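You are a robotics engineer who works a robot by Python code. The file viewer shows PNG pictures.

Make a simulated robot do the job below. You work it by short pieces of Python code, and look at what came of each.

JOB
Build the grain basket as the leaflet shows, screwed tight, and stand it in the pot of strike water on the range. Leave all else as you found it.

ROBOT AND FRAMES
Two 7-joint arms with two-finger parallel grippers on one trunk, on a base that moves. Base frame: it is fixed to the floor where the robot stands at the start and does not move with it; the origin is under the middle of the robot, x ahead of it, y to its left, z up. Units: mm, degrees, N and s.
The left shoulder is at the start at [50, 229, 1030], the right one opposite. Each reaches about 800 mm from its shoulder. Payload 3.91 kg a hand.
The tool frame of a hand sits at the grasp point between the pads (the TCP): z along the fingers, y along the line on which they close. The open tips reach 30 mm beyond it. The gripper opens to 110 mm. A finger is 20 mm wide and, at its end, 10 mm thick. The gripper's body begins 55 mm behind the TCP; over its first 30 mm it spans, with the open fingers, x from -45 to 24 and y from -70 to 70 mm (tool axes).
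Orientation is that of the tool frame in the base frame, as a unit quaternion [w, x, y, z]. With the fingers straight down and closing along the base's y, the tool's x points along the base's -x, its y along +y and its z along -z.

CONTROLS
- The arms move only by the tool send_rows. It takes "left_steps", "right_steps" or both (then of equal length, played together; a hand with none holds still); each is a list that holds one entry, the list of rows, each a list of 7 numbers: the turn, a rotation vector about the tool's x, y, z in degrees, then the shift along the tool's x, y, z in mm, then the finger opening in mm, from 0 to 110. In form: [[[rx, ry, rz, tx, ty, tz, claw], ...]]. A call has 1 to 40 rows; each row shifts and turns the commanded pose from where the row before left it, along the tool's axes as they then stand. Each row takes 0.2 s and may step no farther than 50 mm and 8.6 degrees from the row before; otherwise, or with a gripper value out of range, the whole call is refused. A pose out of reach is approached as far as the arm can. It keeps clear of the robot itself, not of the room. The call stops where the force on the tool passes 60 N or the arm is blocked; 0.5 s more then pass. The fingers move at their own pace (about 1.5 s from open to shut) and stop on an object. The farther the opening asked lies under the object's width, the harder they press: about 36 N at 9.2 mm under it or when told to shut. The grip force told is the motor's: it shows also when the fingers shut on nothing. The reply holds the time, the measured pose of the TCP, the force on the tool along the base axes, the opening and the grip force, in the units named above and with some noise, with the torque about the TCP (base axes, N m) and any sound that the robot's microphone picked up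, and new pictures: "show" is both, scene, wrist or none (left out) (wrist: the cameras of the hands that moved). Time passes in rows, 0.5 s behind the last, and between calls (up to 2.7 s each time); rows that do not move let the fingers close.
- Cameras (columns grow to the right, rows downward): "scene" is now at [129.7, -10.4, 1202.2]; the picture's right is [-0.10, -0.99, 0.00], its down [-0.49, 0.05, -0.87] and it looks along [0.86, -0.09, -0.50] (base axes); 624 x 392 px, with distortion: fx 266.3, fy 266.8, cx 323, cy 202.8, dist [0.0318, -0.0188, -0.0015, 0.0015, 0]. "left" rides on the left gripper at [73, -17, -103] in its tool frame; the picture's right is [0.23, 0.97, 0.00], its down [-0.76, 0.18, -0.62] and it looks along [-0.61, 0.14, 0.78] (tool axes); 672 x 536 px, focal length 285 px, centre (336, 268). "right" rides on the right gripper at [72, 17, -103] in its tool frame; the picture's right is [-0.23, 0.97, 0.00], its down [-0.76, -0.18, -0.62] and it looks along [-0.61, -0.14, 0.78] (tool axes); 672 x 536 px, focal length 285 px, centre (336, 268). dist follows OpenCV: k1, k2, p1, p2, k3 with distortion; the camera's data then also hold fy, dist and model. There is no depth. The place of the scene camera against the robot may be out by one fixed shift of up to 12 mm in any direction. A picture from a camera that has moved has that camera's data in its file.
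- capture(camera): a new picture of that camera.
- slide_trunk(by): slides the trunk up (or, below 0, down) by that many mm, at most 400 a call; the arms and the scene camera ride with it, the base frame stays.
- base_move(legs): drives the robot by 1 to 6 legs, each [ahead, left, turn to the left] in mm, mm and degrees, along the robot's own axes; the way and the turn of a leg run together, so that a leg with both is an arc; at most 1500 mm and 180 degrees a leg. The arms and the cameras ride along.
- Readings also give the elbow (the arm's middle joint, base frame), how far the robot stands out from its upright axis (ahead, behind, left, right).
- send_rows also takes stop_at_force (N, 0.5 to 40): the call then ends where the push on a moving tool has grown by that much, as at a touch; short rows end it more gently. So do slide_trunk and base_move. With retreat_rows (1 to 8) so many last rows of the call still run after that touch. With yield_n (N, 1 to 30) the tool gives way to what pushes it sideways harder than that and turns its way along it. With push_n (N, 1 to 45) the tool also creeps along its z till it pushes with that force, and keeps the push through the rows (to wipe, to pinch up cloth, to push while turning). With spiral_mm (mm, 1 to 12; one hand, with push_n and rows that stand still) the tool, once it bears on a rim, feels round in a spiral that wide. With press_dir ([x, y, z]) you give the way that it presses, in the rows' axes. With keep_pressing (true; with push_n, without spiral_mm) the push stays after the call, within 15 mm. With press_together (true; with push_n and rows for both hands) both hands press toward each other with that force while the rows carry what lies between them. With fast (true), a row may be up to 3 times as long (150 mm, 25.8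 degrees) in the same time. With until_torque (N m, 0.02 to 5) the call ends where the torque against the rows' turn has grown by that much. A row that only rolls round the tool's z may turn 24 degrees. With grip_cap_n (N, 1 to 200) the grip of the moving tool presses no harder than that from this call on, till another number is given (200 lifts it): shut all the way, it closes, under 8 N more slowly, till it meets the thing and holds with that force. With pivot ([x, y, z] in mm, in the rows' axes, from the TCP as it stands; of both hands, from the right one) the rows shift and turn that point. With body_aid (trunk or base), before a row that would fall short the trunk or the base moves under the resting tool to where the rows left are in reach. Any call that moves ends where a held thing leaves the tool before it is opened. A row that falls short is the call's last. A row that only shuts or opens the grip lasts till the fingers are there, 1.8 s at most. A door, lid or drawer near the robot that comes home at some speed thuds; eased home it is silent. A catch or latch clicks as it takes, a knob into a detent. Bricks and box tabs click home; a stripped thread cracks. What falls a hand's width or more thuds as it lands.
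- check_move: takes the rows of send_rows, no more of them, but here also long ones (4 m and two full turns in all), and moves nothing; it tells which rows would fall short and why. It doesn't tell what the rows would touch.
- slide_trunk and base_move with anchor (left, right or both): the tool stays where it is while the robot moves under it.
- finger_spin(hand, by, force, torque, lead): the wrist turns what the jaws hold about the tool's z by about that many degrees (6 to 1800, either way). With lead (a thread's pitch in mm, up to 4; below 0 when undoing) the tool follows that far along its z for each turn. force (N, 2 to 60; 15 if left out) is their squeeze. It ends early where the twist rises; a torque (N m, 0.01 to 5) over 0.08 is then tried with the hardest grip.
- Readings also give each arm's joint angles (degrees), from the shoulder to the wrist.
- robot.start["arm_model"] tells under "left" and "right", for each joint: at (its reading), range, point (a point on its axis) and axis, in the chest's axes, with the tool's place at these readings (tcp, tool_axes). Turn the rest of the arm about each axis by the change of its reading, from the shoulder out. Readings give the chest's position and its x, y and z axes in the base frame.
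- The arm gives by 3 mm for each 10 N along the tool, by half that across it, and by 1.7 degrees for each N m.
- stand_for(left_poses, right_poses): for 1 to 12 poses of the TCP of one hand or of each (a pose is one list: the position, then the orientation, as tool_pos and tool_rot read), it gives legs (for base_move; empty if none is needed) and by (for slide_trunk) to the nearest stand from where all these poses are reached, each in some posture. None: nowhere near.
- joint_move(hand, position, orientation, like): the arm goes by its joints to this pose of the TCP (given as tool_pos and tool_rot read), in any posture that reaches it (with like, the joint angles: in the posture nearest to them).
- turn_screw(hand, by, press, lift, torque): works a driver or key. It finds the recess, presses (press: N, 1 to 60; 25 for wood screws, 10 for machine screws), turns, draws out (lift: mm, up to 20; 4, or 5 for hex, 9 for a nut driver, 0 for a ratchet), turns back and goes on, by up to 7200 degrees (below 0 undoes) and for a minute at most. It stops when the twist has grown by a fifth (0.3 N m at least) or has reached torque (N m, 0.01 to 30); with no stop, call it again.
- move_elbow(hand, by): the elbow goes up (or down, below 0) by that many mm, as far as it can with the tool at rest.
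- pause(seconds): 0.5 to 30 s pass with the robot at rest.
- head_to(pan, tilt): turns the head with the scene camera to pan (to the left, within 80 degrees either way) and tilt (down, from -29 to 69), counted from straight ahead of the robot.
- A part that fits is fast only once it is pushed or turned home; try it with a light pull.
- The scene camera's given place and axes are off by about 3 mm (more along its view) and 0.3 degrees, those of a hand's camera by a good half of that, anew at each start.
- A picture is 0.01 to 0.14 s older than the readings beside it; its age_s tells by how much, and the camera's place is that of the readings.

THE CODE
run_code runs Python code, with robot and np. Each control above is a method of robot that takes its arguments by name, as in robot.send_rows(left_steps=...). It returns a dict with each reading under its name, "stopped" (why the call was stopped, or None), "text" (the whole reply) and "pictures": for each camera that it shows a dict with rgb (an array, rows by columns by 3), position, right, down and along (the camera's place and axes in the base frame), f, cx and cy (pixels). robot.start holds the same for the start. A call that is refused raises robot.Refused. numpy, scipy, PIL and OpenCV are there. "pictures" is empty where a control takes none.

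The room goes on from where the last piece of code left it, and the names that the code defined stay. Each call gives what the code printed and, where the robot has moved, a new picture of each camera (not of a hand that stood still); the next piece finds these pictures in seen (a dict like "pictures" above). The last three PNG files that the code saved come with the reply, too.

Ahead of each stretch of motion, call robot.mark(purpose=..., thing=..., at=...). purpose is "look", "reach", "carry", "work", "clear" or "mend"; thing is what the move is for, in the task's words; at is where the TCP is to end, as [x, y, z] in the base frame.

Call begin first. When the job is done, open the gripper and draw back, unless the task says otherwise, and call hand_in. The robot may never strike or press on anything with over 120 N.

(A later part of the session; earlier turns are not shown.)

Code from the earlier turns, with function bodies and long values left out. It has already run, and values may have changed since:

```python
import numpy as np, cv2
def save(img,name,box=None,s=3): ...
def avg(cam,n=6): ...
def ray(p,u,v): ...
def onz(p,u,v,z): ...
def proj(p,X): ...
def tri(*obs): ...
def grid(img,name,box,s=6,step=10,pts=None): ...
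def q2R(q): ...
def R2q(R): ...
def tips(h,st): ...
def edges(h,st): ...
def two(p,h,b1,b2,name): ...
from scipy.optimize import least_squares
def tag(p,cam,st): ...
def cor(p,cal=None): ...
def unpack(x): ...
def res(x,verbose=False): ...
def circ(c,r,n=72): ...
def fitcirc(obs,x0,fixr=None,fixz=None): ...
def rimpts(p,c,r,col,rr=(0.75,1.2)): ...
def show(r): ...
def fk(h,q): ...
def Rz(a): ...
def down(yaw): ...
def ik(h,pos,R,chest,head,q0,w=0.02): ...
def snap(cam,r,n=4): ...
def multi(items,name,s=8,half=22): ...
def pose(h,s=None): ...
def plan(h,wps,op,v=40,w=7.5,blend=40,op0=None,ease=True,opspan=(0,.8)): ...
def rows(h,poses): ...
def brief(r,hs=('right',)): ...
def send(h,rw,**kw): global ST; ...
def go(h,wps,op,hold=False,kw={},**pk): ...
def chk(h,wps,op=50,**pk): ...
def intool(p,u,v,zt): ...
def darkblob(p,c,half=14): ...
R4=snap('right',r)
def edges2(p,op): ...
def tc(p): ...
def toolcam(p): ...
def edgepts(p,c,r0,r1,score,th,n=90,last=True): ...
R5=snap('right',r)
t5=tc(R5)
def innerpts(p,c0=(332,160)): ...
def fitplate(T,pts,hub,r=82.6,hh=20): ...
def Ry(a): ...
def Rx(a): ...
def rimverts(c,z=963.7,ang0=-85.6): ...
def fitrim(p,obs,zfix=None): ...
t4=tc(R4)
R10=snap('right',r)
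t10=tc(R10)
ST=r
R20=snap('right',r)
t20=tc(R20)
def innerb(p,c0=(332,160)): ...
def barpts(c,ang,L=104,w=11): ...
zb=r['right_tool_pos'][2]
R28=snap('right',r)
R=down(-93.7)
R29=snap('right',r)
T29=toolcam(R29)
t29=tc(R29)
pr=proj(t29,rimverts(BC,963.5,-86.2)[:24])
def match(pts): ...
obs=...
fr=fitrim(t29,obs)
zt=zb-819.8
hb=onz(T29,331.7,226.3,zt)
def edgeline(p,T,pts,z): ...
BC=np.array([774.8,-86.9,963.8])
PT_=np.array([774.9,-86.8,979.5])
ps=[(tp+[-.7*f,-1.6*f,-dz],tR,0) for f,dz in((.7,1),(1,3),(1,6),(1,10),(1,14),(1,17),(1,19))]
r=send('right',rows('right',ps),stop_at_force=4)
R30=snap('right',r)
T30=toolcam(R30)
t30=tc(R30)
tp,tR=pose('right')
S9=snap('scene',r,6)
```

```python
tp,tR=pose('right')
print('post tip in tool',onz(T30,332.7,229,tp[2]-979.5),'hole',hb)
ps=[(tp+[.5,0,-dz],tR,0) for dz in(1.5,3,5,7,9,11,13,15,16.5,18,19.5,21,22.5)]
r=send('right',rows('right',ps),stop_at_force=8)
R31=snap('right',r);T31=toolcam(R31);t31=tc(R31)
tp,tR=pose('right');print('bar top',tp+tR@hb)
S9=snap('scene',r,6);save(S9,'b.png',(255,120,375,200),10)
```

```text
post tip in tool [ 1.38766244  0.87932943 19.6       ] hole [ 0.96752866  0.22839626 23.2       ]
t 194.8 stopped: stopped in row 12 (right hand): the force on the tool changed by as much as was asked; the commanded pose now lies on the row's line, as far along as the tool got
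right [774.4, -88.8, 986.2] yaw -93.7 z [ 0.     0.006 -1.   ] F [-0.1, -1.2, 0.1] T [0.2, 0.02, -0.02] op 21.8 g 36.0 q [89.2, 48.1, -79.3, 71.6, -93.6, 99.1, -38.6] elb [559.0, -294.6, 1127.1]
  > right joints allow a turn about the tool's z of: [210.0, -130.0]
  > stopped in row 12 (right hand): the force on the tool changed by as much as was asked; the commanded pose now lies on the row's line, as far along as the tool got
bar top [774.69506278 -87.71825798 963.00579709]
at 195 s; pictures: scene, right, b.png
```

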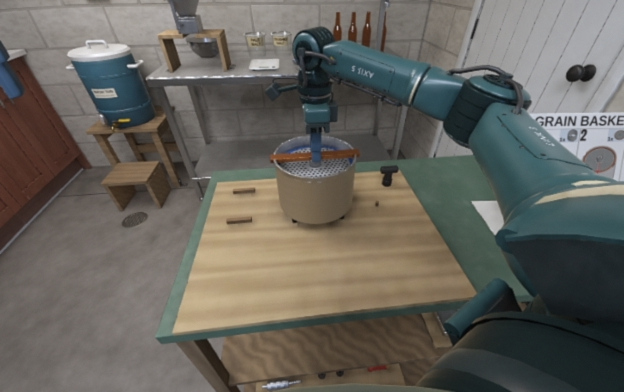

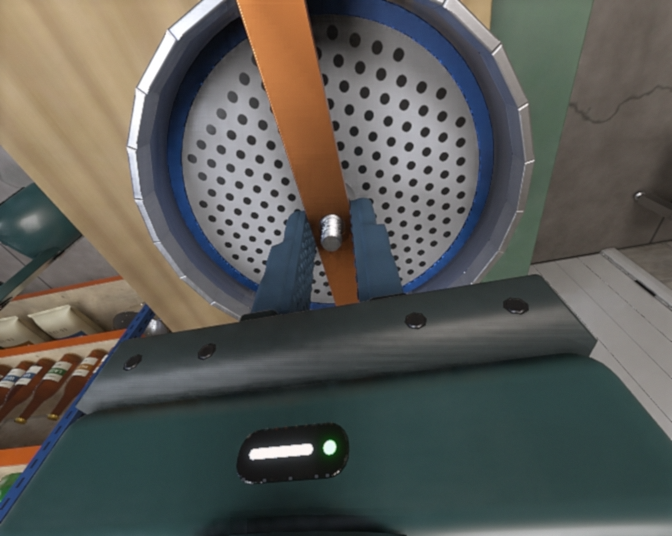

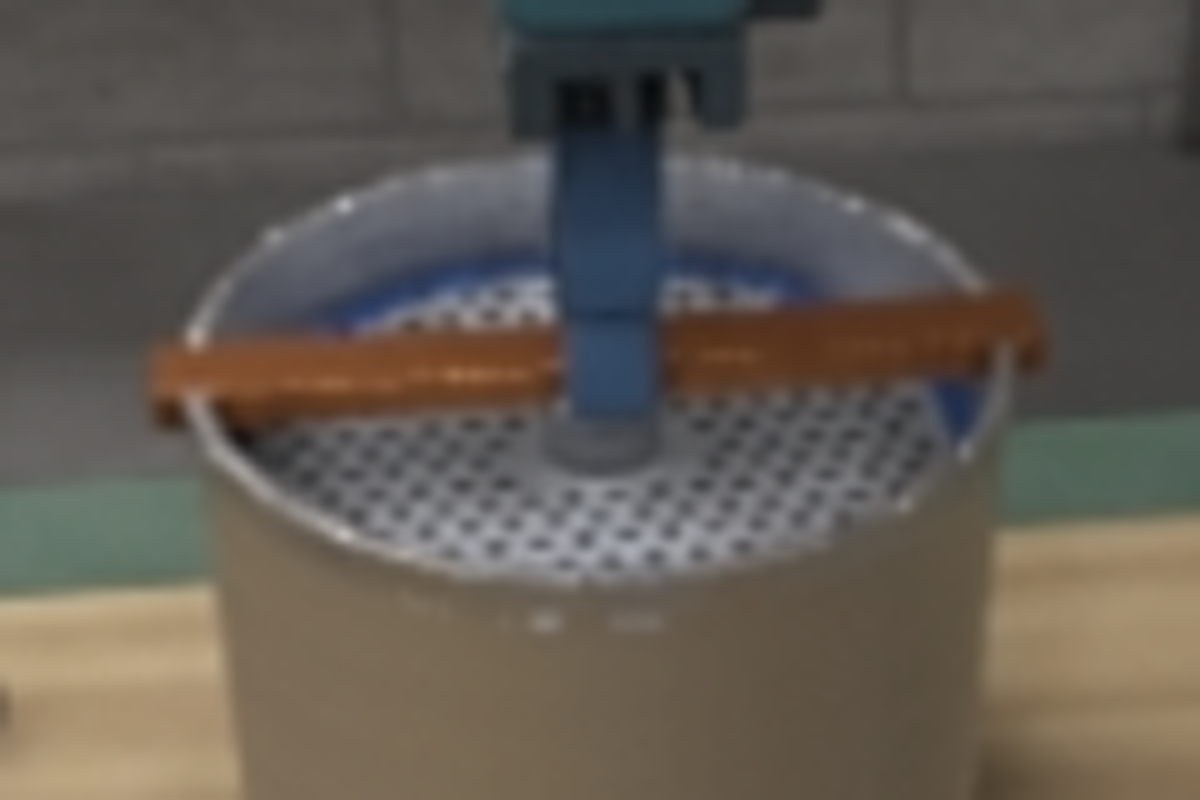

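```python
E1=tri((t4,110.5,166),(t5,82.5,179.5),(t10,446,215.5));print('end face',E1)
K=np.array([825.6,-305.0,863.])
robot.mark(purpose="clear",thing="cross bar",at=[774,-88,1030])
tp,tR=pose('right')
r=send('right',rows('right',[(tp,tR,34)]))
robot.mark(purpose="reach",thing="T knob",at=[826,-305,870])
tp,tR=pose('right')
ps=plan('right',[((tp[0],tp[1],1035),down(-93.7)),((K[0],K[1],1030),down(-93)),((K[0],K[1],915),down(-93))],46,op0=34,blend=40);ps.append(ps[-1])
print([(round(np.hypot(*(p[:2]-BC[:2]))),round(p[2]-30)) for p,_,_ in ps])
rw=rows('right',ps);print(robot.check_move(right_steps=[rw])['text'])
r=send('right',rw)
R32=snap('right',r);t32=tc(R32);T32=toolcam(R32)
grid(R32,'a.png',(280,135,390,270),8,5)
```

```text
end face (array([ 832.8, -288.5,  849.1]), [1.2, 0.8, 0.4])
t 195.4 stopped: None
right [774.3, -88.7, 986.0] yaw -93.6 z [-0.001 -0.001 -1.   ] F [0.4, 0.5, -0.6] T [0.01, -0.02, 0.02] op 33.9 g 0.2 q [89.2, 47.8, -79.4, 71.4, -93.7, 99.4, -38.6] elb [560.5, -293.3, 1128.2]
  > left_mean force: [0.17, 0.03, 0.04]
  > right_mean force: [0.09, 0.0, 0.43]
  > right joints allow a turn about the tool's z of: [210.0, -130.0]
[(2, 970), (8, 996), (47, 1004), (86, 1003), (126, 1002), (166, 1001), (206, 996), (224, 963), (224, 923), (224, 898), (224, 885), (224, 885)]
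every row is in reach
t 198.6 stopped: None
right [826.2, -302.1, 913.9] yaw -93.2 z [ 0.002  0.004 -1.   ] F [-0.4, 0.1, 0.0] T [-0.03, 0.02, -0.03] op 45.7 g 0.1 q [81.1, 60.7, -79.0, 50.4, -95.2, 89.5, -73.0] elb [525.2, -355.1, 1106.2]
  > right joints allow a turn about the tool's z of: [240.0, -90.0]
at 199 s; pictures: scene, right, a.png
```

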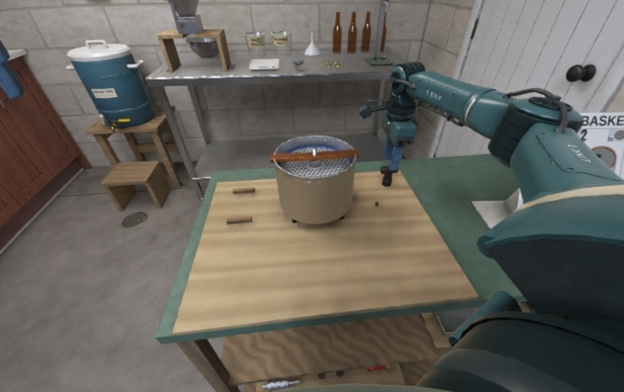

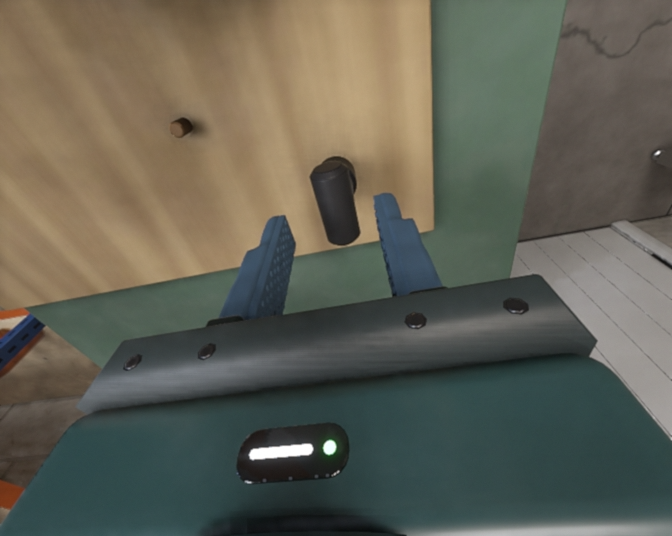

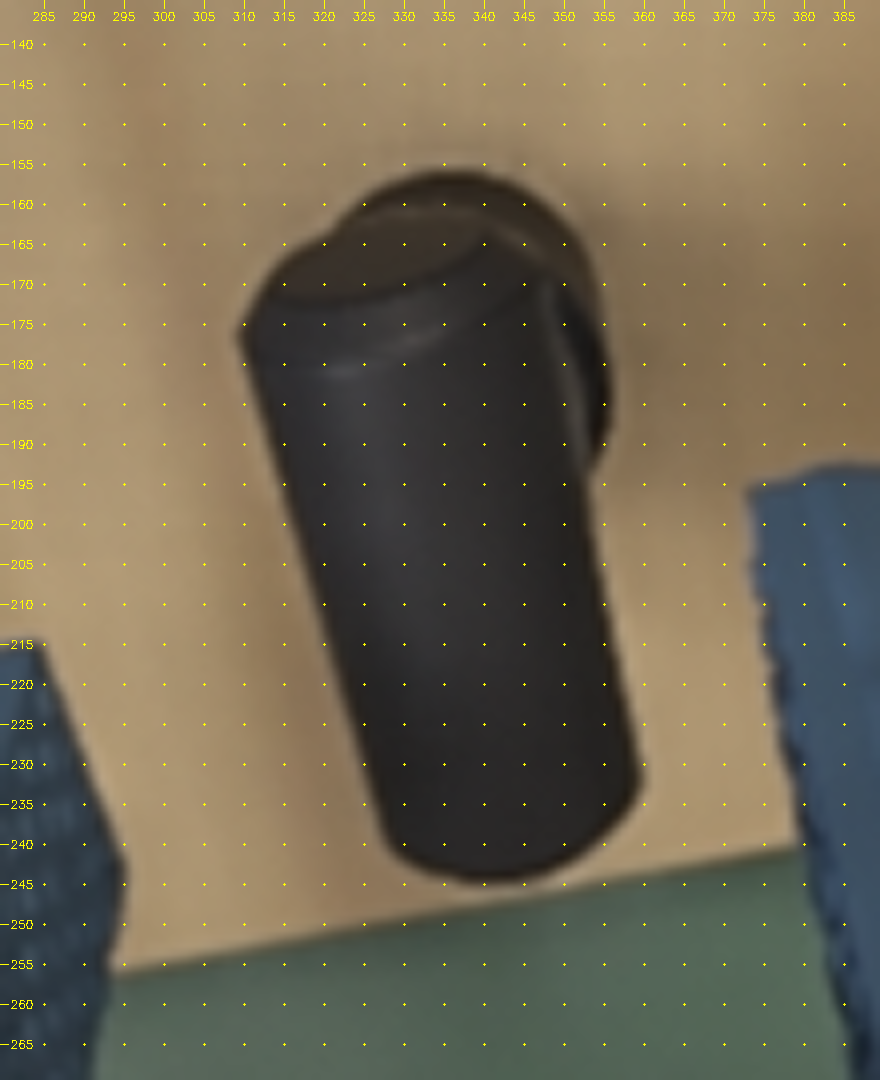

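```python
def contour(p,box,th,excl=None):
    x0,y0,x1,y1=box;im=p['rgb'][y0:y1,x0:x1].astype(float);s=4
    g=cv2.resize(im.max(2),None,fx=s,fy=s,interpolation=cv2.INTER_LINEAR)
    m=(g<th).astype(np.uint8);m=cv2.morphologyEx(m,cv2.MORPH_OPEN,np.ones((5,5),np.uint8))
    cs,_=cv2.findContours(m,cv2.RETR_EXTERNAL,cv2.CHAIN_APPROX_NONE);c=max(cs,key=cv2.contourArea)[:,0,:][::8]
    P_=(c+.5)/s-.5+(x0,y0)
    if excl:P_=P_[~excl(P_)]
    return P_
KO=[(t4,contour(R4,(38,122,140,185),72)),(t5,contour(R5,(1,130,114,200),72)),(t32,contour(R32,(300,148,368,252),88)),
    (t20,contour(R20,(505,160,585,225),75)),(t10,contour(R10,(408,195,465,272),72,lambda P:(P[:,0]<414+(P[:,1]-215)*0.46)&(P[:,1]>213)|(P[:,0]<410)))]
def kparts(x):
    cx,cy,zt,ph,L,r,rb,hb_,rs,z0=x[:10];u=np.array([np.cos(np.radians(ph)),np.sin(np.radians(ph)),0]);n=np.array([-u[1],u[0],0]);t=np.linspace(0,2*np.pi,32,endpoint=False)
    ring=np.outer(np.cos(t),n)+np.outer(np.sin(t),[0,0,1]);c=np.array([cx,cy,zt])
    T=np.vstack([c+s*u*l+ring*rr for s in(1,-1) for l,rr in((L,r-2.5),(L-2.5,r))])
    return [T,np.vstack([circ((cx,cy,z0),rb,32),circ((cx,cy,z0+hb_),rb,32)]),np.vstack([circ((cx,cy,z0),rs,32),circ((cx,cy,zt),rs,32)])]
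def kres(x):
    e=[]
    for i,(p,C) in enumerate(KO):
        d=np.zeros(3) if i==2 else x[10+3*i:13+3*i]
        hs=[cv2.convexHull((proj(p,Q+d)*16).astype(np.float32)) for Q in kparts(x)]
        e+=[min(-cv2.pointPolygonTest(h,(float(a*16),float(b*16)),True)/16 for h in hs) for a,b in C]
    e+=list(x[10:]*2.0);e.append((x[9]-812)*3)
    return np.array(e)
s=least_squares(kres,np.r_[827,-305,861,-93,26,10,13,16,9,812,np.zeros(15)],loss='soft_l1',diff_step=None,x_scale=1.0,jac=lambda x:np.stack([(kres(x+np.eye(25)[k]*.05)-kres(x-np.eye(25)[k]*.05))/.1 for k in range(25)],1),max_nfev=25)
print(s.x.round(1),np.abs(s.fun).mean());KX=s.x
grid(R32,'a.png',(280,135,390,270),8,5,proj(t32,np.vstack(kparts(KX))))
```

```text
[ 8.279e+02 -3.045e+02  8.609e+02 -9.310e+01  2.360e+01  1.030e+01
  1.360e+01  1.760e+01  1.010e+01  8.118e+02 -2.300e+00 -0.000e+00
 -1.700e+00 -8.000e-01  2.000e-01 -1.100e+00  0.000e+00  0.000e+00
 -0.000e+00 -1.200e+00  0.000e+00 -2.000e-01 -1.000e+00 -1.400e+00
 -0.000e+00] 0.2790684048388212
at 199 s; pictures: a.png
```

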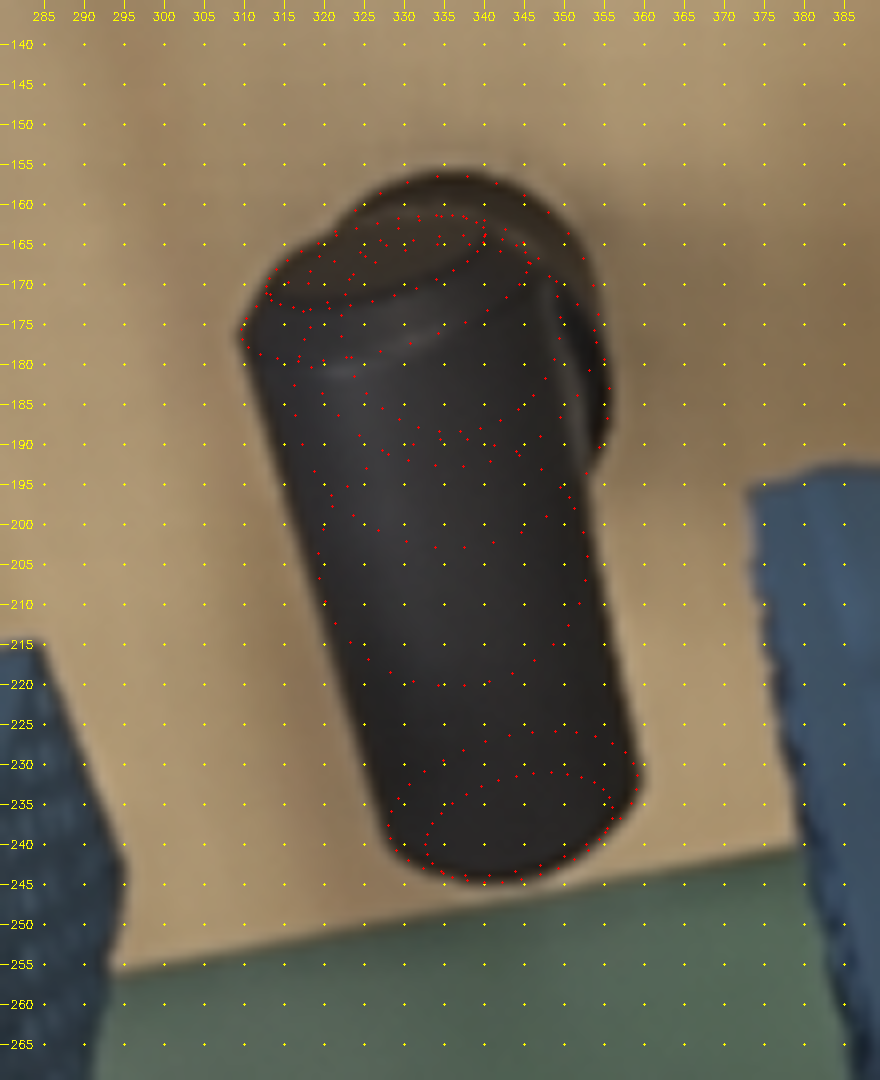

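```python
ps=plan('right',[((827.9,-304.5,890),down(-93.1)),((827.9,-304.5,869),down(-93.1))],34,v=14,blend=8);ps.append(ps[-1])
r=send('right',rows('right',ps))
R33=snap('right',r);t33=tc(R33);T33=toolcam(R33)
tp,tR=pose('right');print((np.array([827.9,-304.5,860.9])-tp)@tR)
grid(R33,'a.png',(275,165,395,305),8,5,proj(t33,np.vstack(kparts(KX))))
```

```text
t 200.1 stopped: None
right [826.5, -304.9, 868.9] yaw -93.1 z [-0.    -0.006 -1.   ] F [-0.1, -0.1, -0.8] T [-0.03, 0.04, 0.02] op 34.3 g 0.1 q [76.3, 58.5, -79.4, 46.3, -94.6, 84.4, -74.9] elb [531.0, -344.1, 1089.6]
  > right joints allow a turn about the tool's z of: [240.0, -90.0]
[0.51983751 1.37528018 7.99739791]
at 200 s; pictures: scene, right, a.png
```

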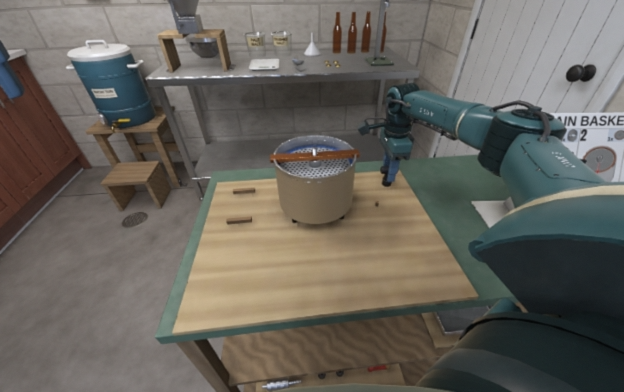

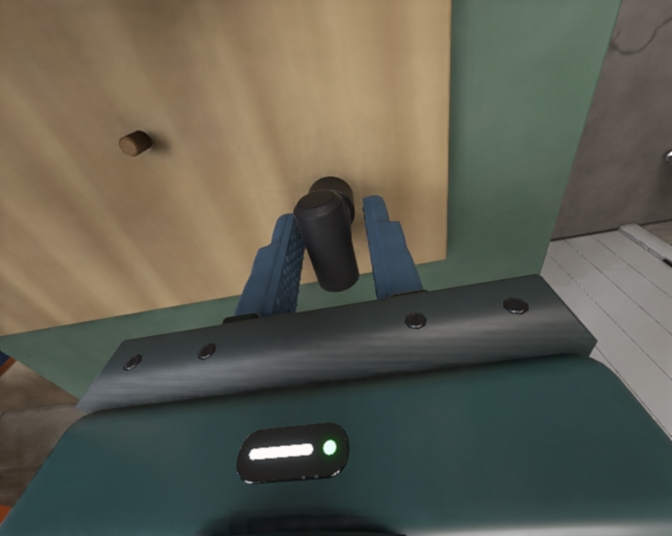

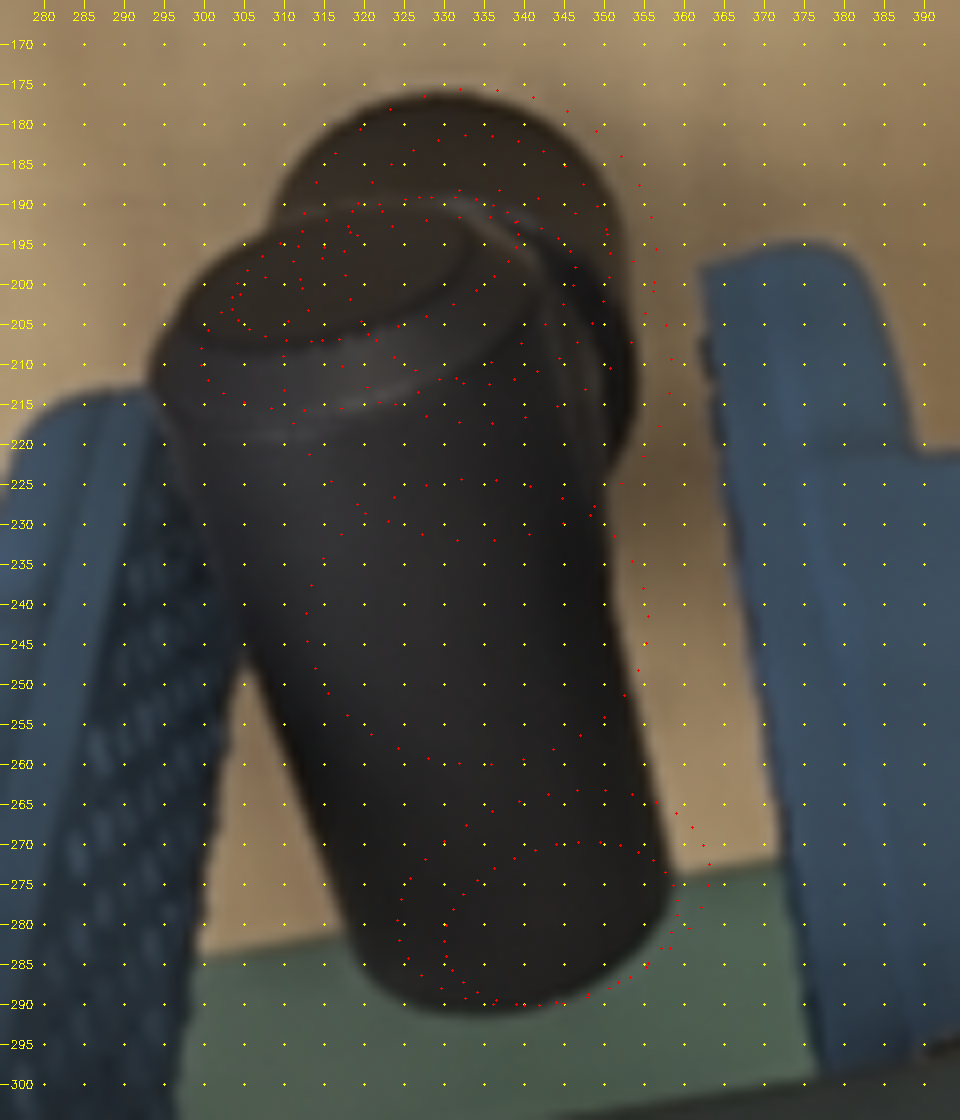

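```python
r=send('right',[[0,0,0,0,0,0,0]])
zk=r['right_tool_pos'][2]
robot.mark(purpose="carry",thing="T knob",at=[775,-87,1030])
tp,tR=pose('right');R=down(15)
ps=plan('right',[((tp[0],tp[1],930),down(-90)),((820,-280,1085),down(-50)),((774.6,-86.8,1095),down(10)),((774.6,-86.8,1066),R)],0,op0=0,blend=40);ps.append(ps[-1])
print([(round(np.hypot(*(p[:2]-BC[:2]))),round(p[2]-57)) for p,_,_ in ps])
rw=rows('right',ps);print(robot.check_move(right_steps=[rw])['text'])
r=send('right',rw)
R34=snap('right',r);t34=tc(R34);T34=toolcam(R34)
def ktool(cx,cy,z0):
    x=KX.copy();x[:4]=[0,0,-(z0-49.1),0];x[9]=-z0
    return [Q*[1,1,-1]+[cx,cy,0] for Q in kparts(x)]
grid(R34,'a.png',(275,135,395,305),7,5,np.vstack([proj(T34,np.vstack(ktool(0,0,zk-811.8))),proj(t34,circ(PT_,4.5,12))]))
```

```text
t 200.9 stopped: None
right [826.2, -304.7, 868.9] yaw -93.1 z [-0.    -0.006 -1.   ] F [-0.9, -0.2, -0.6] T [0.01, -0.02, 0.01] op 21.4 g 35.7 q [76.3, 58.5, -79.4, 46.4, -94.6, 84.4, -74.9] elb [531.0, -344.1, 1089.6]
  > left_mean force: [-0.14, -0.11, 0.07]
  > right_mean force: [-0.27, -0.02, -0.23]
  > right joints allow a turn about the tool's z of: [240.0, -90.0]
[(224, 826), (224, 854), (221, 887), (218, 911), (213, 940), (208, 969), (203, 997), (189, 1019), (173, 1028), (150, 1030), (125, 1032), (100, 1033), (76, 1034), (51, 1035), (29, 1036), (16, 1035), (0, 1022), (0, 1009), (0, 1009)]
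every row is in reach
t 205.0 stopped: None
right [774.6, -90.1, 1067.0] yaw 15.1 z [-0.005  0.009 -1.   ] F [0.0, 0.5, 0.1] T [0.04, 0.03, -0.01] op 21.4 g 36.0 q [103.0, 45.8, -87.3, 66.4, -85.9, 104.4, -149.1] elb [556.4, -284.7, 1179.8]
  > right joints allow a turn about the tool's z of: [320.0, -20.0]
at 205 s; pictures: scene, right, a.png
```

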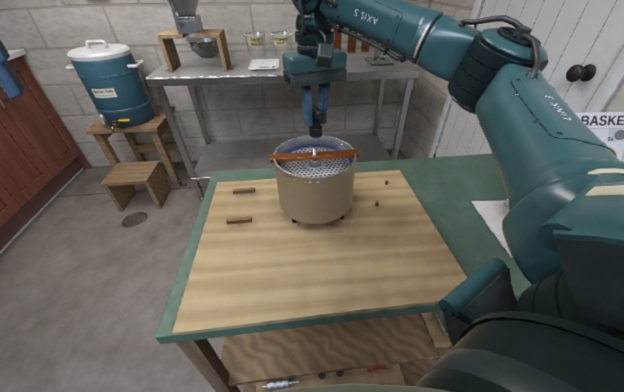

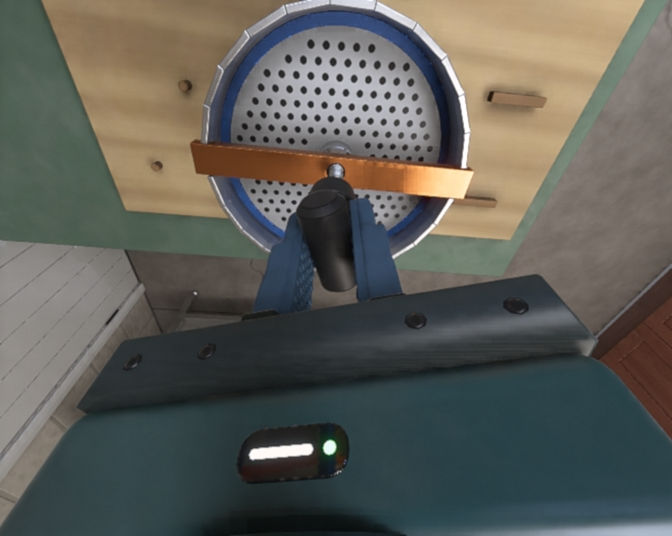

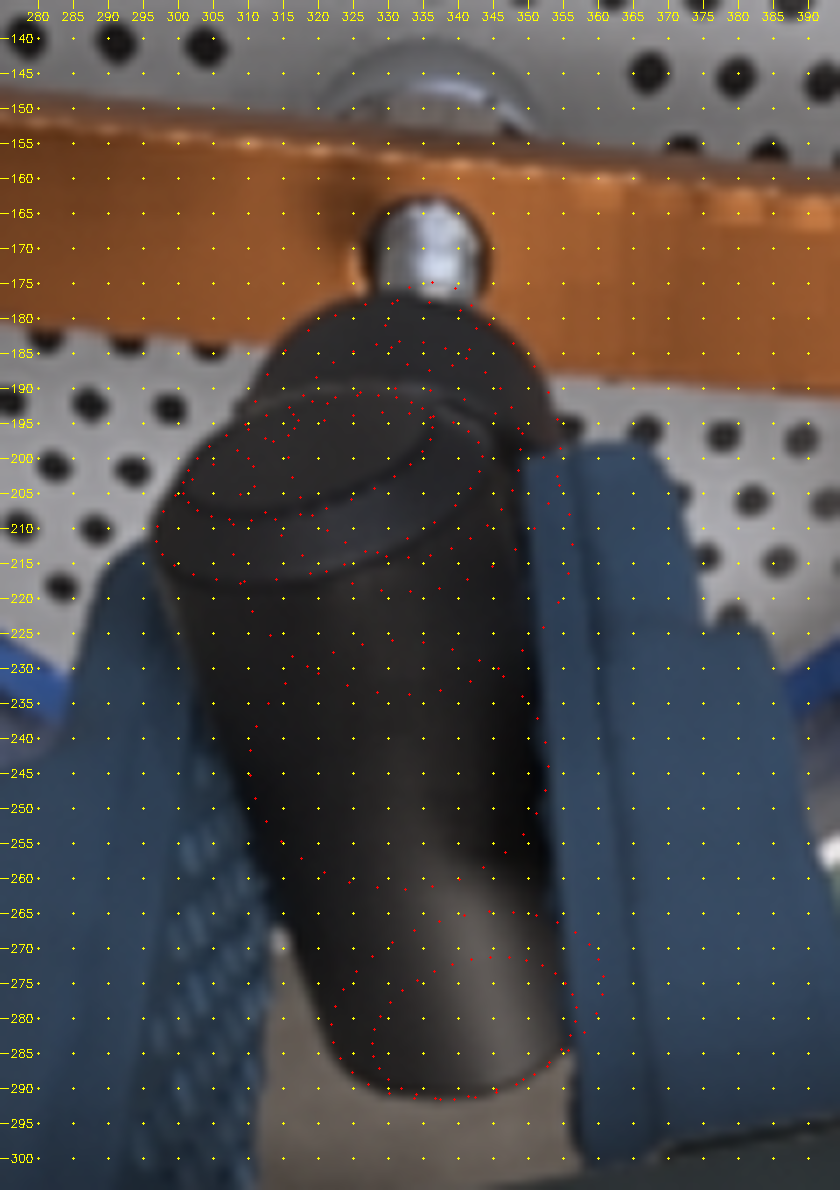

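```python
print('hole',onz(t34,335.3,171,963),'post foot',onz(t34,335.8,170.5,963))
PT_=np.array([*onz(t34,335.7,170.8,963)[:2],979.5])
kb=np.array([0.4,-0.2,zk-811.8])
R=down(15);tgt=PT_-R@kb;print(tgt)
ps=plan('right',[((tgt[0],tgt[1],1055),R),((tgt[0],tgt[1],1042),R)],0,op0=0,v=9,blend=4);ps.append(ps[-1])
r=send('right',rows('right',ps))
R35=snap('right',r);t35=tc(R35);T35=toolcam(R35)
tp,tR=pose('right');print('knob bottom',tp+tR@kb)
grid(R35,'a.png',(150,0,520,320),3,10,proj(t35,rimverts(PT_,963.8,-86.2)))
```

```text
hole [773.74374154 -87.18527218 963.        ] post foot [773.36335934 -86.82975665 963.        ]
[ 773.9217376   -86.59913525 1036.6       ]
t 206.4 stopped: None
right [774.8, -85.1, 1041.9] yaw 15.1 z [ 0.004 -0.003 -1.   ] F [0.5, 0.3, -0.9] T [-0.02, -0.03, 0.0] op 21.4 g 35.8 q [100.5, 46.4, -87.8, 68.6, -87.0, 101.7, -147.9] elb [558.3, -287.8, 1171.0]
  > right joints allow a turn about the tool's z of: [320.0, -20.0]
knob bottom [774.72216522 -85.59363823 984.80043553]
at 206 s; pictures: scene, right, a.png
```

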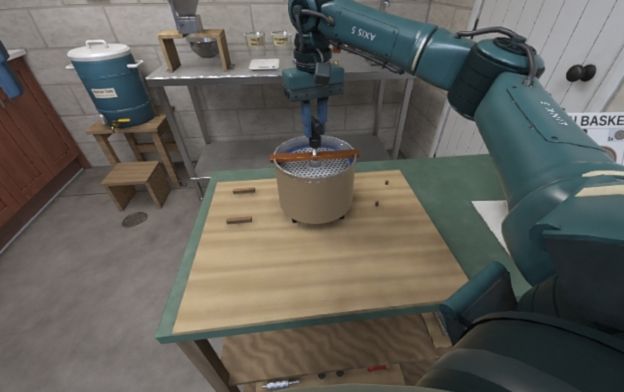

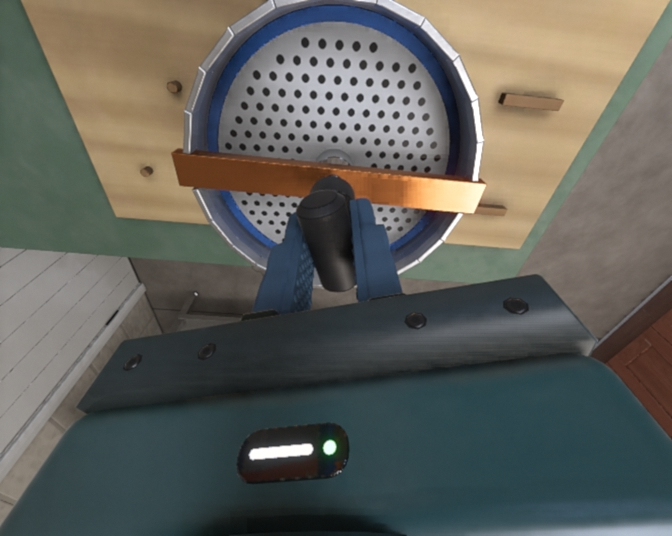

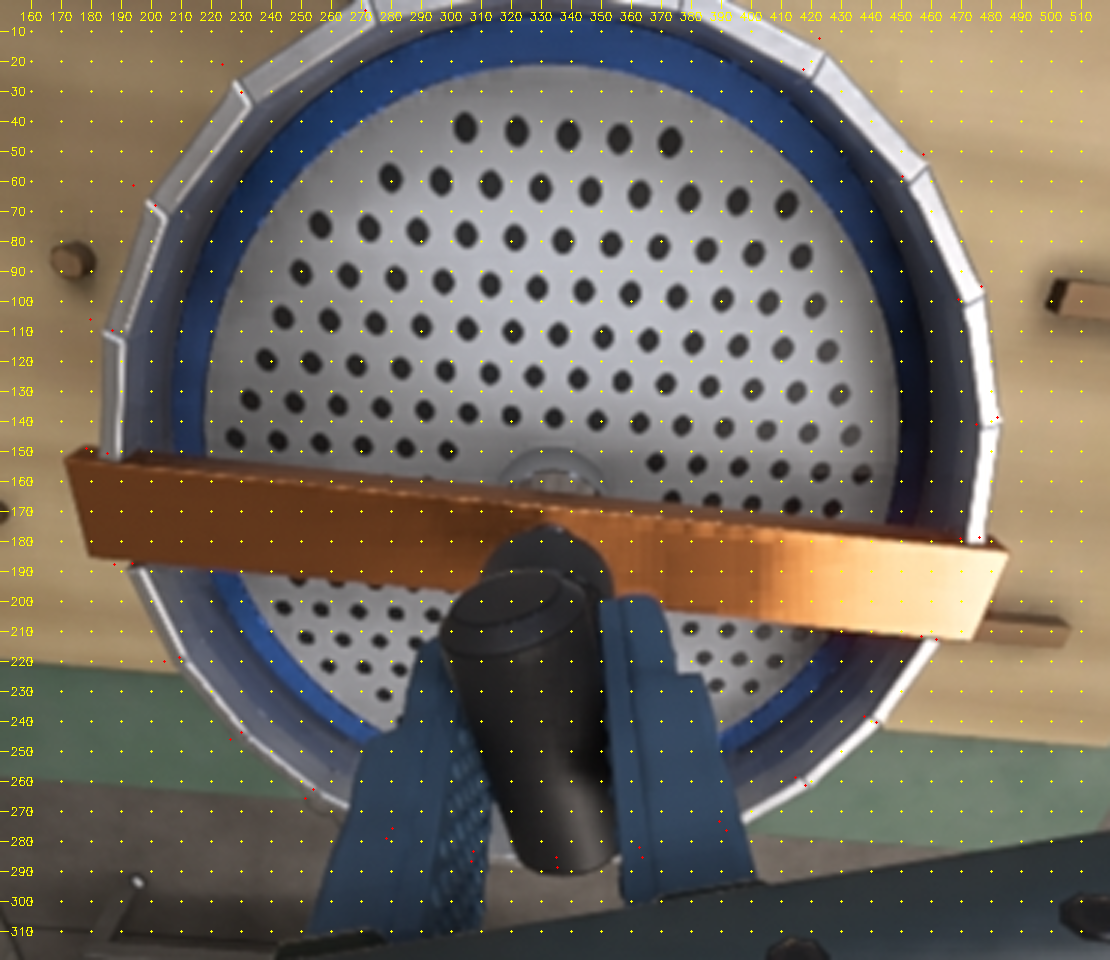

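```python
pr=proj(t35,rimverts(PT_,963.8,-86.2)[:24])
obs=match([(234,35),(205.5,72),(191,112.5),(420,25.5),(453.5,60.5),(471.5,101),(476,142.5),(440,240)]);print(fitrim(t35,obs))
r=send('right',[[0,0,0,0,0,2.0,0]]*13,stop_at_force=6)
tp,tR=pose('right');print('knob bottom',tp+tR@kb)
S9=snap('scene',r,6);save(S9,'b.png',(255,110,375,200),10)
```

```text
(array([774.9, -84.9, 963.7, -86. ]), np.float64(0.33))
t 209.0 stopped: stopped in row 11 (right hand): the force on the tool changed by as much as was asked; the commanded pose now lies on the row's line, as far along as the tool got
right [774.4, -84.7, 1027.0] yaw 14.9 z [ 0.004  0.003 -1.   ] F [1.6, 2.3, -0.2] T [0.24, -0.05, -0.02] op 21.3 g 36.5 q [98.8, 47.1, -87.9, 69.5, -87.4, 99.9, -147.7] elb [558.7, -290.9, 1164.1]
  > right joints allow a turn about the tool's z of: [320.0, -20.0]
  > stopped in row 11 (right hand): the force on the tool changed by as much as was asked; the commanded pose now lies on the row's line, as far along as the tool got
knob bottom [774.27683511 -84.85339054 969.89858757]
at 209 s; pictures: scene, right, b.png
```

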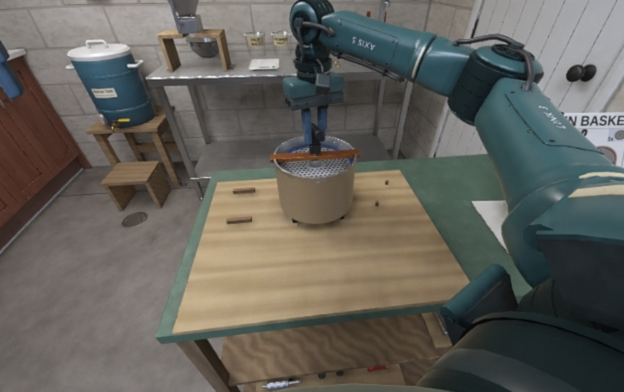

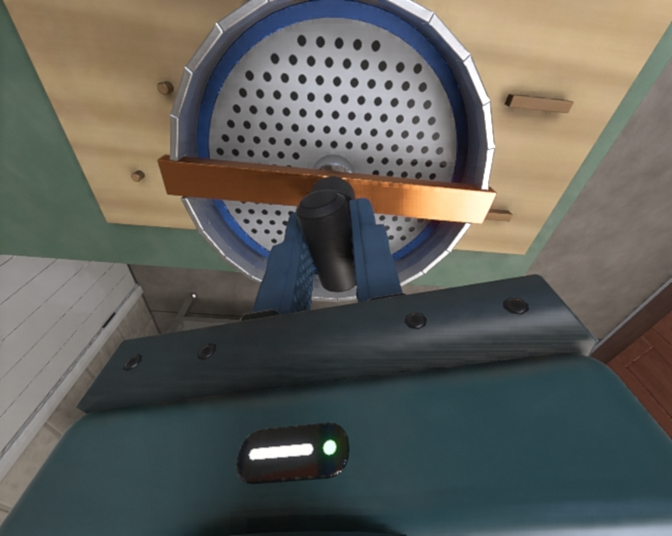

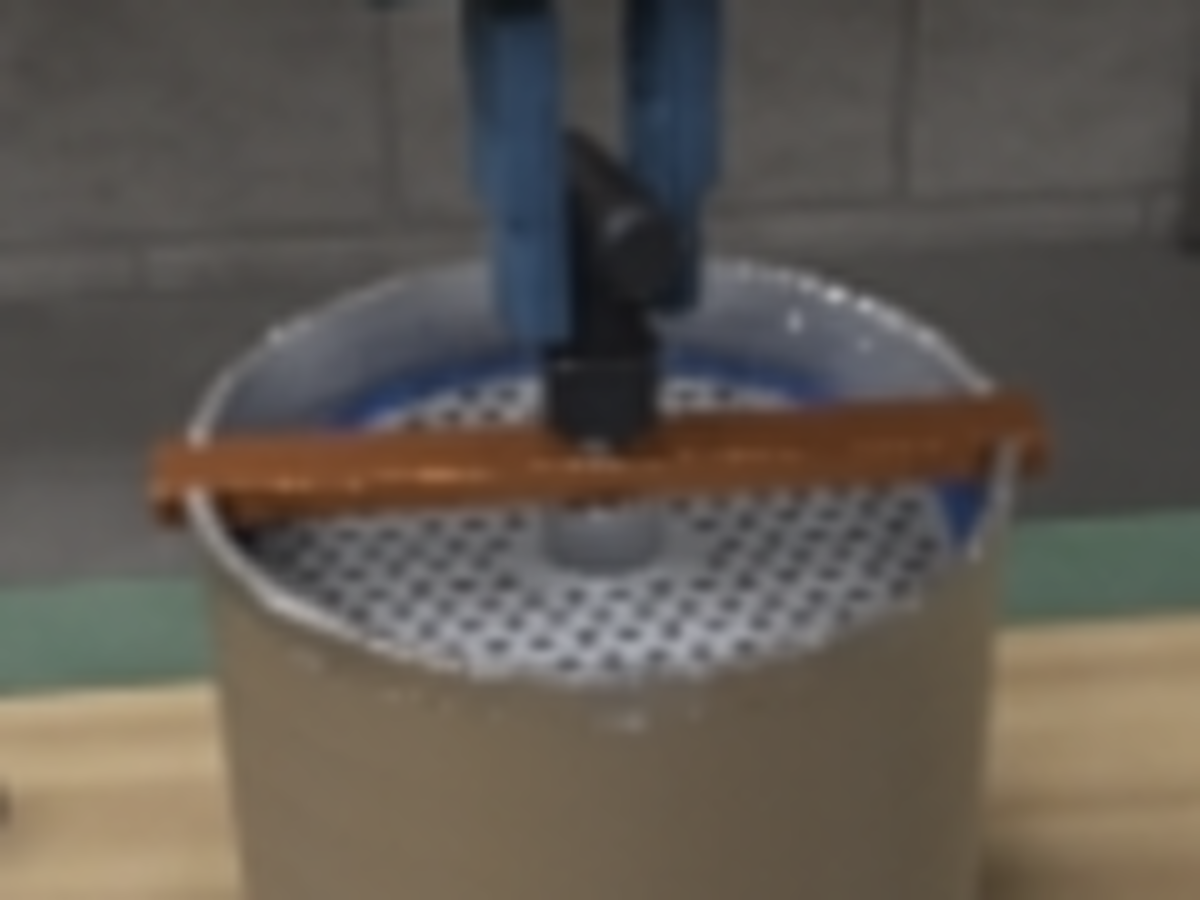

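```python
robot.mark(purpose="work",thing="T knob",at=[774,-85,1020])
def roll(deg,op,step=23.5):
    n=int(np.ceil((abs(deg)-1e-6)/step))+1;w=np.ones(n);w[0]=w[-1]=.5;w*=deg/w.sum()
    return [[0,0,float(a),0,0,0,op] for a in w]
r=send('right',roll(305,0),push_n=5,until_torque=0.3)
```

```text
t 212.6 stopped: None
right [774.6, -84.2, 1025.5] yaw 70.0 z [ 0.     0.003 -1.   ] F [1.3, 4.7, 4.9] T [0.27, 0.27, 0.03] op 21.3 g 35.6 q [96.2, 47.0, -83.7, 69.5, -89.7, 101.4, 157.4] elb [562.7, -287.0, 1155.3]
  > right joints allow a turn about the tool's z of: [10.0, -330.0]
at 213 s; pictures: scene, right
```

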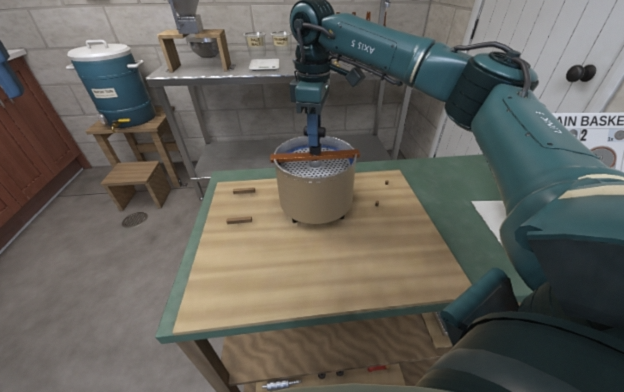

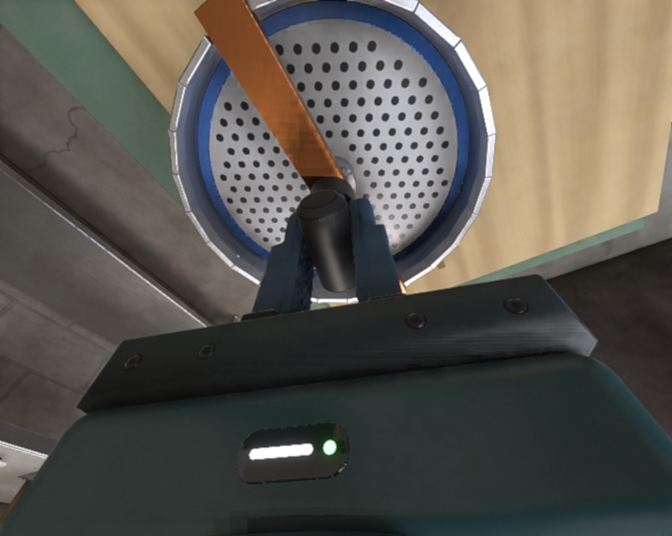

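```python
def cycle(first=False,tq=0.3):
    tp,tR=pose('right');F=np.array(ST['right_contact_force']);d=np.clip(F*[.12,.12,0],-.8,.8)
    rw=[[0,0,0,0,0,0,64]]+roll(-180,64)+[[0,0,0,0,0,0,0]]
    if np.linalg.norm(d)>.3:
        dd=tR.T@d;rw[1][3:5]=[float(dd[0]),float(dd[1])];
        if abs(rw[1][2])>8:rw[2:2]=[[0,0,rw[1][2]+8,0,0,0,64]];rw[1][2]=-8
    global_r=robot.send_rows(right_steps=[rw])
    globals()['ST']=global_r
    if global_r['stopped'] or global_r['right_opening']>24:
        brief(global_r);return global_r,True
    r=send('right',roll(180,0),push_n=3,until_torque=tq)
    return r,bool(r['stopped'])
for i in range(3):
    r,done=cycle()
    if done:break
```

```text
t 220.0 stopped: None
right [773.8, -85.3, 1021.0] yaw 69.9 z [ 0.  0. -1.] F [-2.7, -2.2, 1.0] T [0.12, 0.21, 0.05] op 21.4 g 35.7 q [94.0, 46.8, -80.2, 69.5, -91.8, 102.9, 157.4] elb [558.7, -286.3, 1145.3]
  > right joints allow a turn about the tool's z of: [10.0, -330.0]
t 227.0 stopped: None
right [773.6, -85.7, 1019.9] yaw 70.3 z [ 0.  0. -1.] F [-2.1, 2.7, 3.0] T [0.1, 0.2, 0.03] op 21.1 g 35.8 q [90.5, 46.4, -74.4, 69.7, -95.3, 105.0, 157.0] elb [565.3, -287.8, 1135.2]
  > right joints allow a turn about the tool's z of: [10.0, -330.0]
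t 233.6 stopped: None
right [774.0, -85.7, 1018.7] yaw 69.8 z [ 0.002  0.004 -1.   ] F [-2.0, 1.4, 4.2] T [0.17, 0.09, 0.02] op 21.1 g 35.7 q [87.9, 45.9, -70.0, 69.7, -97.9, 106.5, 157.2] elb [562.0, -284.9, 1124.2]
  > right joints allow a turn about the tool's z of: [10.0, -330.0]
at 234 s; pictures: scene, right
```

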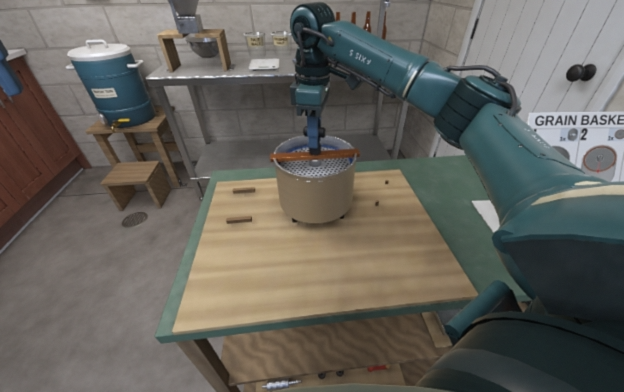

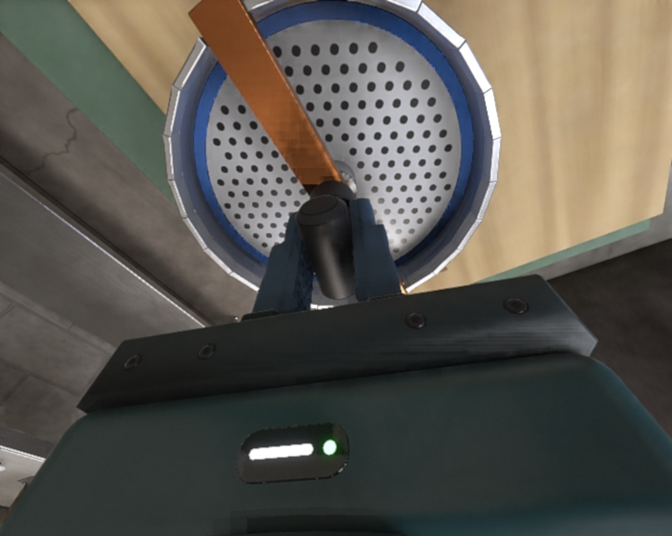

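```python
def cycle(up=0.,tq=0.3):
    tp,tR=pose('right');F=np.array(ST['right_contact_force']);d=np.clip(F*[.1,.1,0],-.6,.6)+[0,0,up]
    dd=[float(a) for a in tR.T@d]
    rw=[[0,0,0,0,0,0,64],[0,0,-8,*dd,64]]+[[0,0,-a,0,0,0,64] for a in [23]*7+[11]]+[[0,0,0,0,0,0,0]]
    g=robot.send_rows(right_steps=[rw]);globals()['ST']=g
    if g['stopped'] or g['right_opening']>24:
        brief(g);return g,True
    r=send('right',roll(180,0),push_n=3,until_torque=tq)
    return r,bool(r['stopped'])
for i in range(6):
    r,done=cycle(up=2.5 if i==0 else 0.5)
    if done:break
S9=snap('scene',r,6);save(S9,'b.png',(255,110,375,200),10)
```

```text
t 239.8 stopped: None
right [775.4, -85.9, 1017.8] yaw 70.2 z [ 0.  0. -1.] F [0.7, 2.9, 3.8] T [-0.01, 0.36, 0.03] op 21.2 g 35.4 q [86.3, 45.2, -66.9, 69.6, -100.0, 108.2, 156.7] elb [564.9, -279.1, 1118.5]
  > right joints allow a turn about the tool's z of: [10.0, -330.0]
t 246.2 stopped: None
right [774.3, -84.6, 1017.4] yaw 70.2 z [-0.002 -0.004 -1.   ] F [4.6, 3.3, 2.6] T [-0.02, 0.33, 0.05] op 21.2 g 36.0 q [86.4, 45.4, -67.6, 69.8, -99.7, 107.8, 156.9] elb [562.6, -278.8, 1119.6]
  > right joints allow a turn about the tool's z of: [10.0, -330.0]
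t 253.2 stopped: None
right [775.6, -84.7, 1015.8] yaw 70.0 z [ 0.     0.003 -1.   ] F [3.4, 5.1, 2.3] T [0.21, 0.26, 0.02] op 21.2 g 36.0 q [84.8, 45.2, -64.9, 70.0, -101.2, 108.5, 156.6] elb [567.1, -279.2, 1111.2]
  > right joints allow a turn about the tool's z of: [10.0, -330.0]
t 259.3 stopped: stopped in row 6 (right hand): the torque grew by the amount asked; the commanded pose is now the measured one
right [773.7, -86.4, 1014.3] yaw 163.3 z [ 0.002 -0.002 -1.   ] F [0.4, -1.4, 0.4] T [0.03, 0.02, -0.6] op 21.1 g 36.1 q [87.7, 46.0, -70.2, 70.1, -98.2, 106.4, 63.8] elb [562.5, -282.8, 1124.3]
  > right joints allow a turn about the tool's z of: [110.0, -230.0]
  > stopped in row 6 (right hand): the torque grew by the amount asked; the commanded pose is now the measured one
at 259 s; pictures: scene, right, b.png
```

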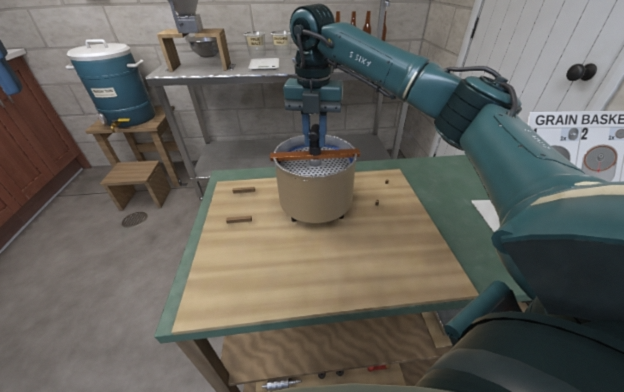

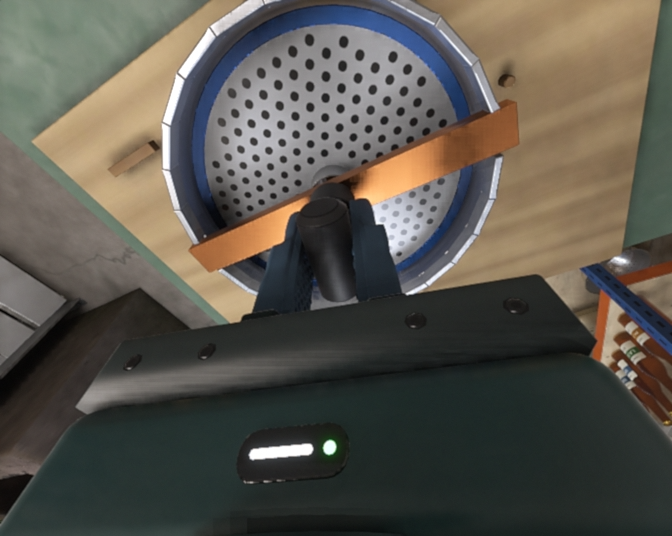

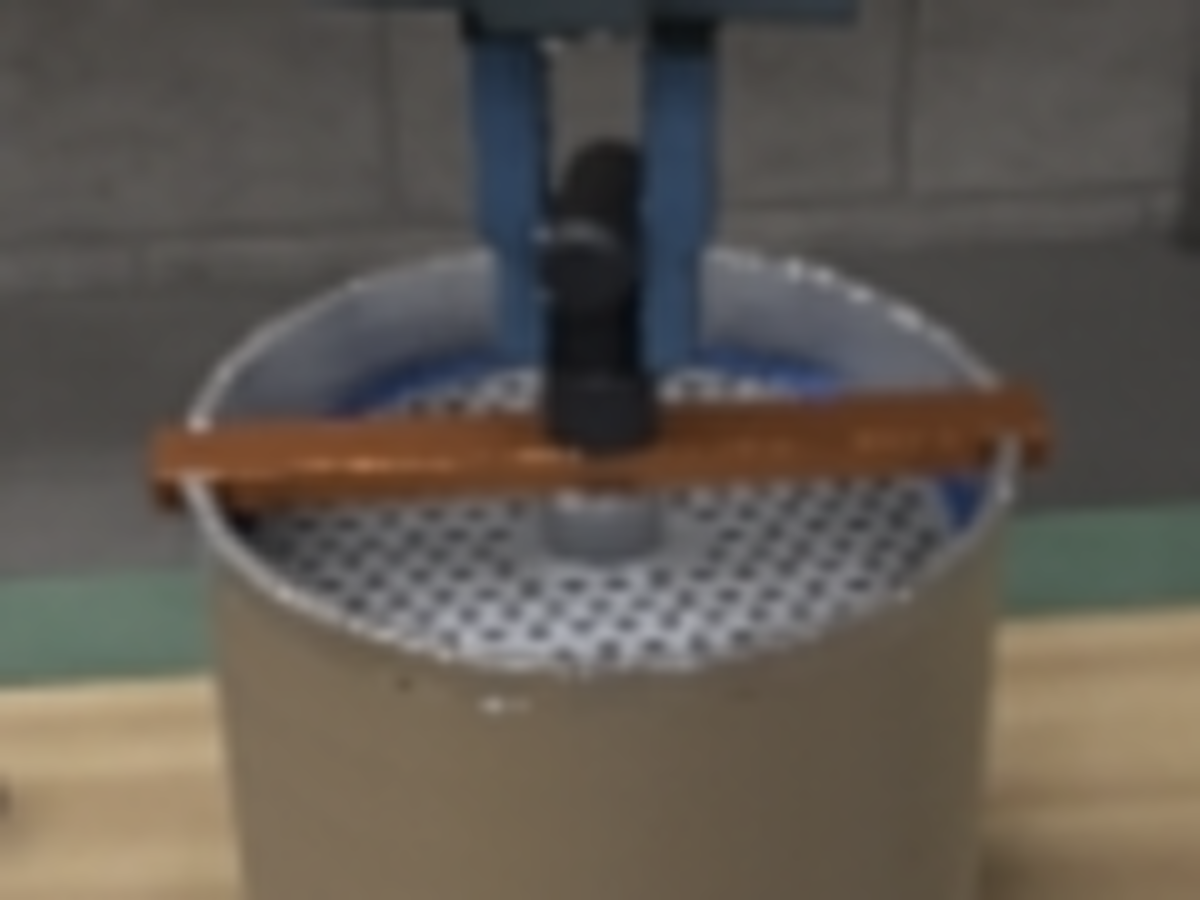

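```python
r=send('right',[[0,0,1.5,0,0,0,0]]*20,push_n=10,until_torque=1.35)
R36=snap('right',r);t36=tc(R36)
grid(R36,'a.png',(150,0,530,320),3,10,proj(t36,rimverts((774,-86),963.8,-86.2)))
```

```text
t 266.1 stopped: None
right [771.9, -85.7, 1013.0] yaw 137.3 z [ 0.006 -0.002 -1.   ] F [0.3, -1.8, 12.0] T [0.07, 0.27, 1.38] op 22.2 g 36.0 q [86.9, 45.9, -69.1, 70.5, -98.8, 106.8, 90.2] elb [564.5, -285.7, 1117.2]
  > right joints allow a turn about the tool's z of: [80.0, -260.0]
at 266 s; pictures: scene, right, a.png
```

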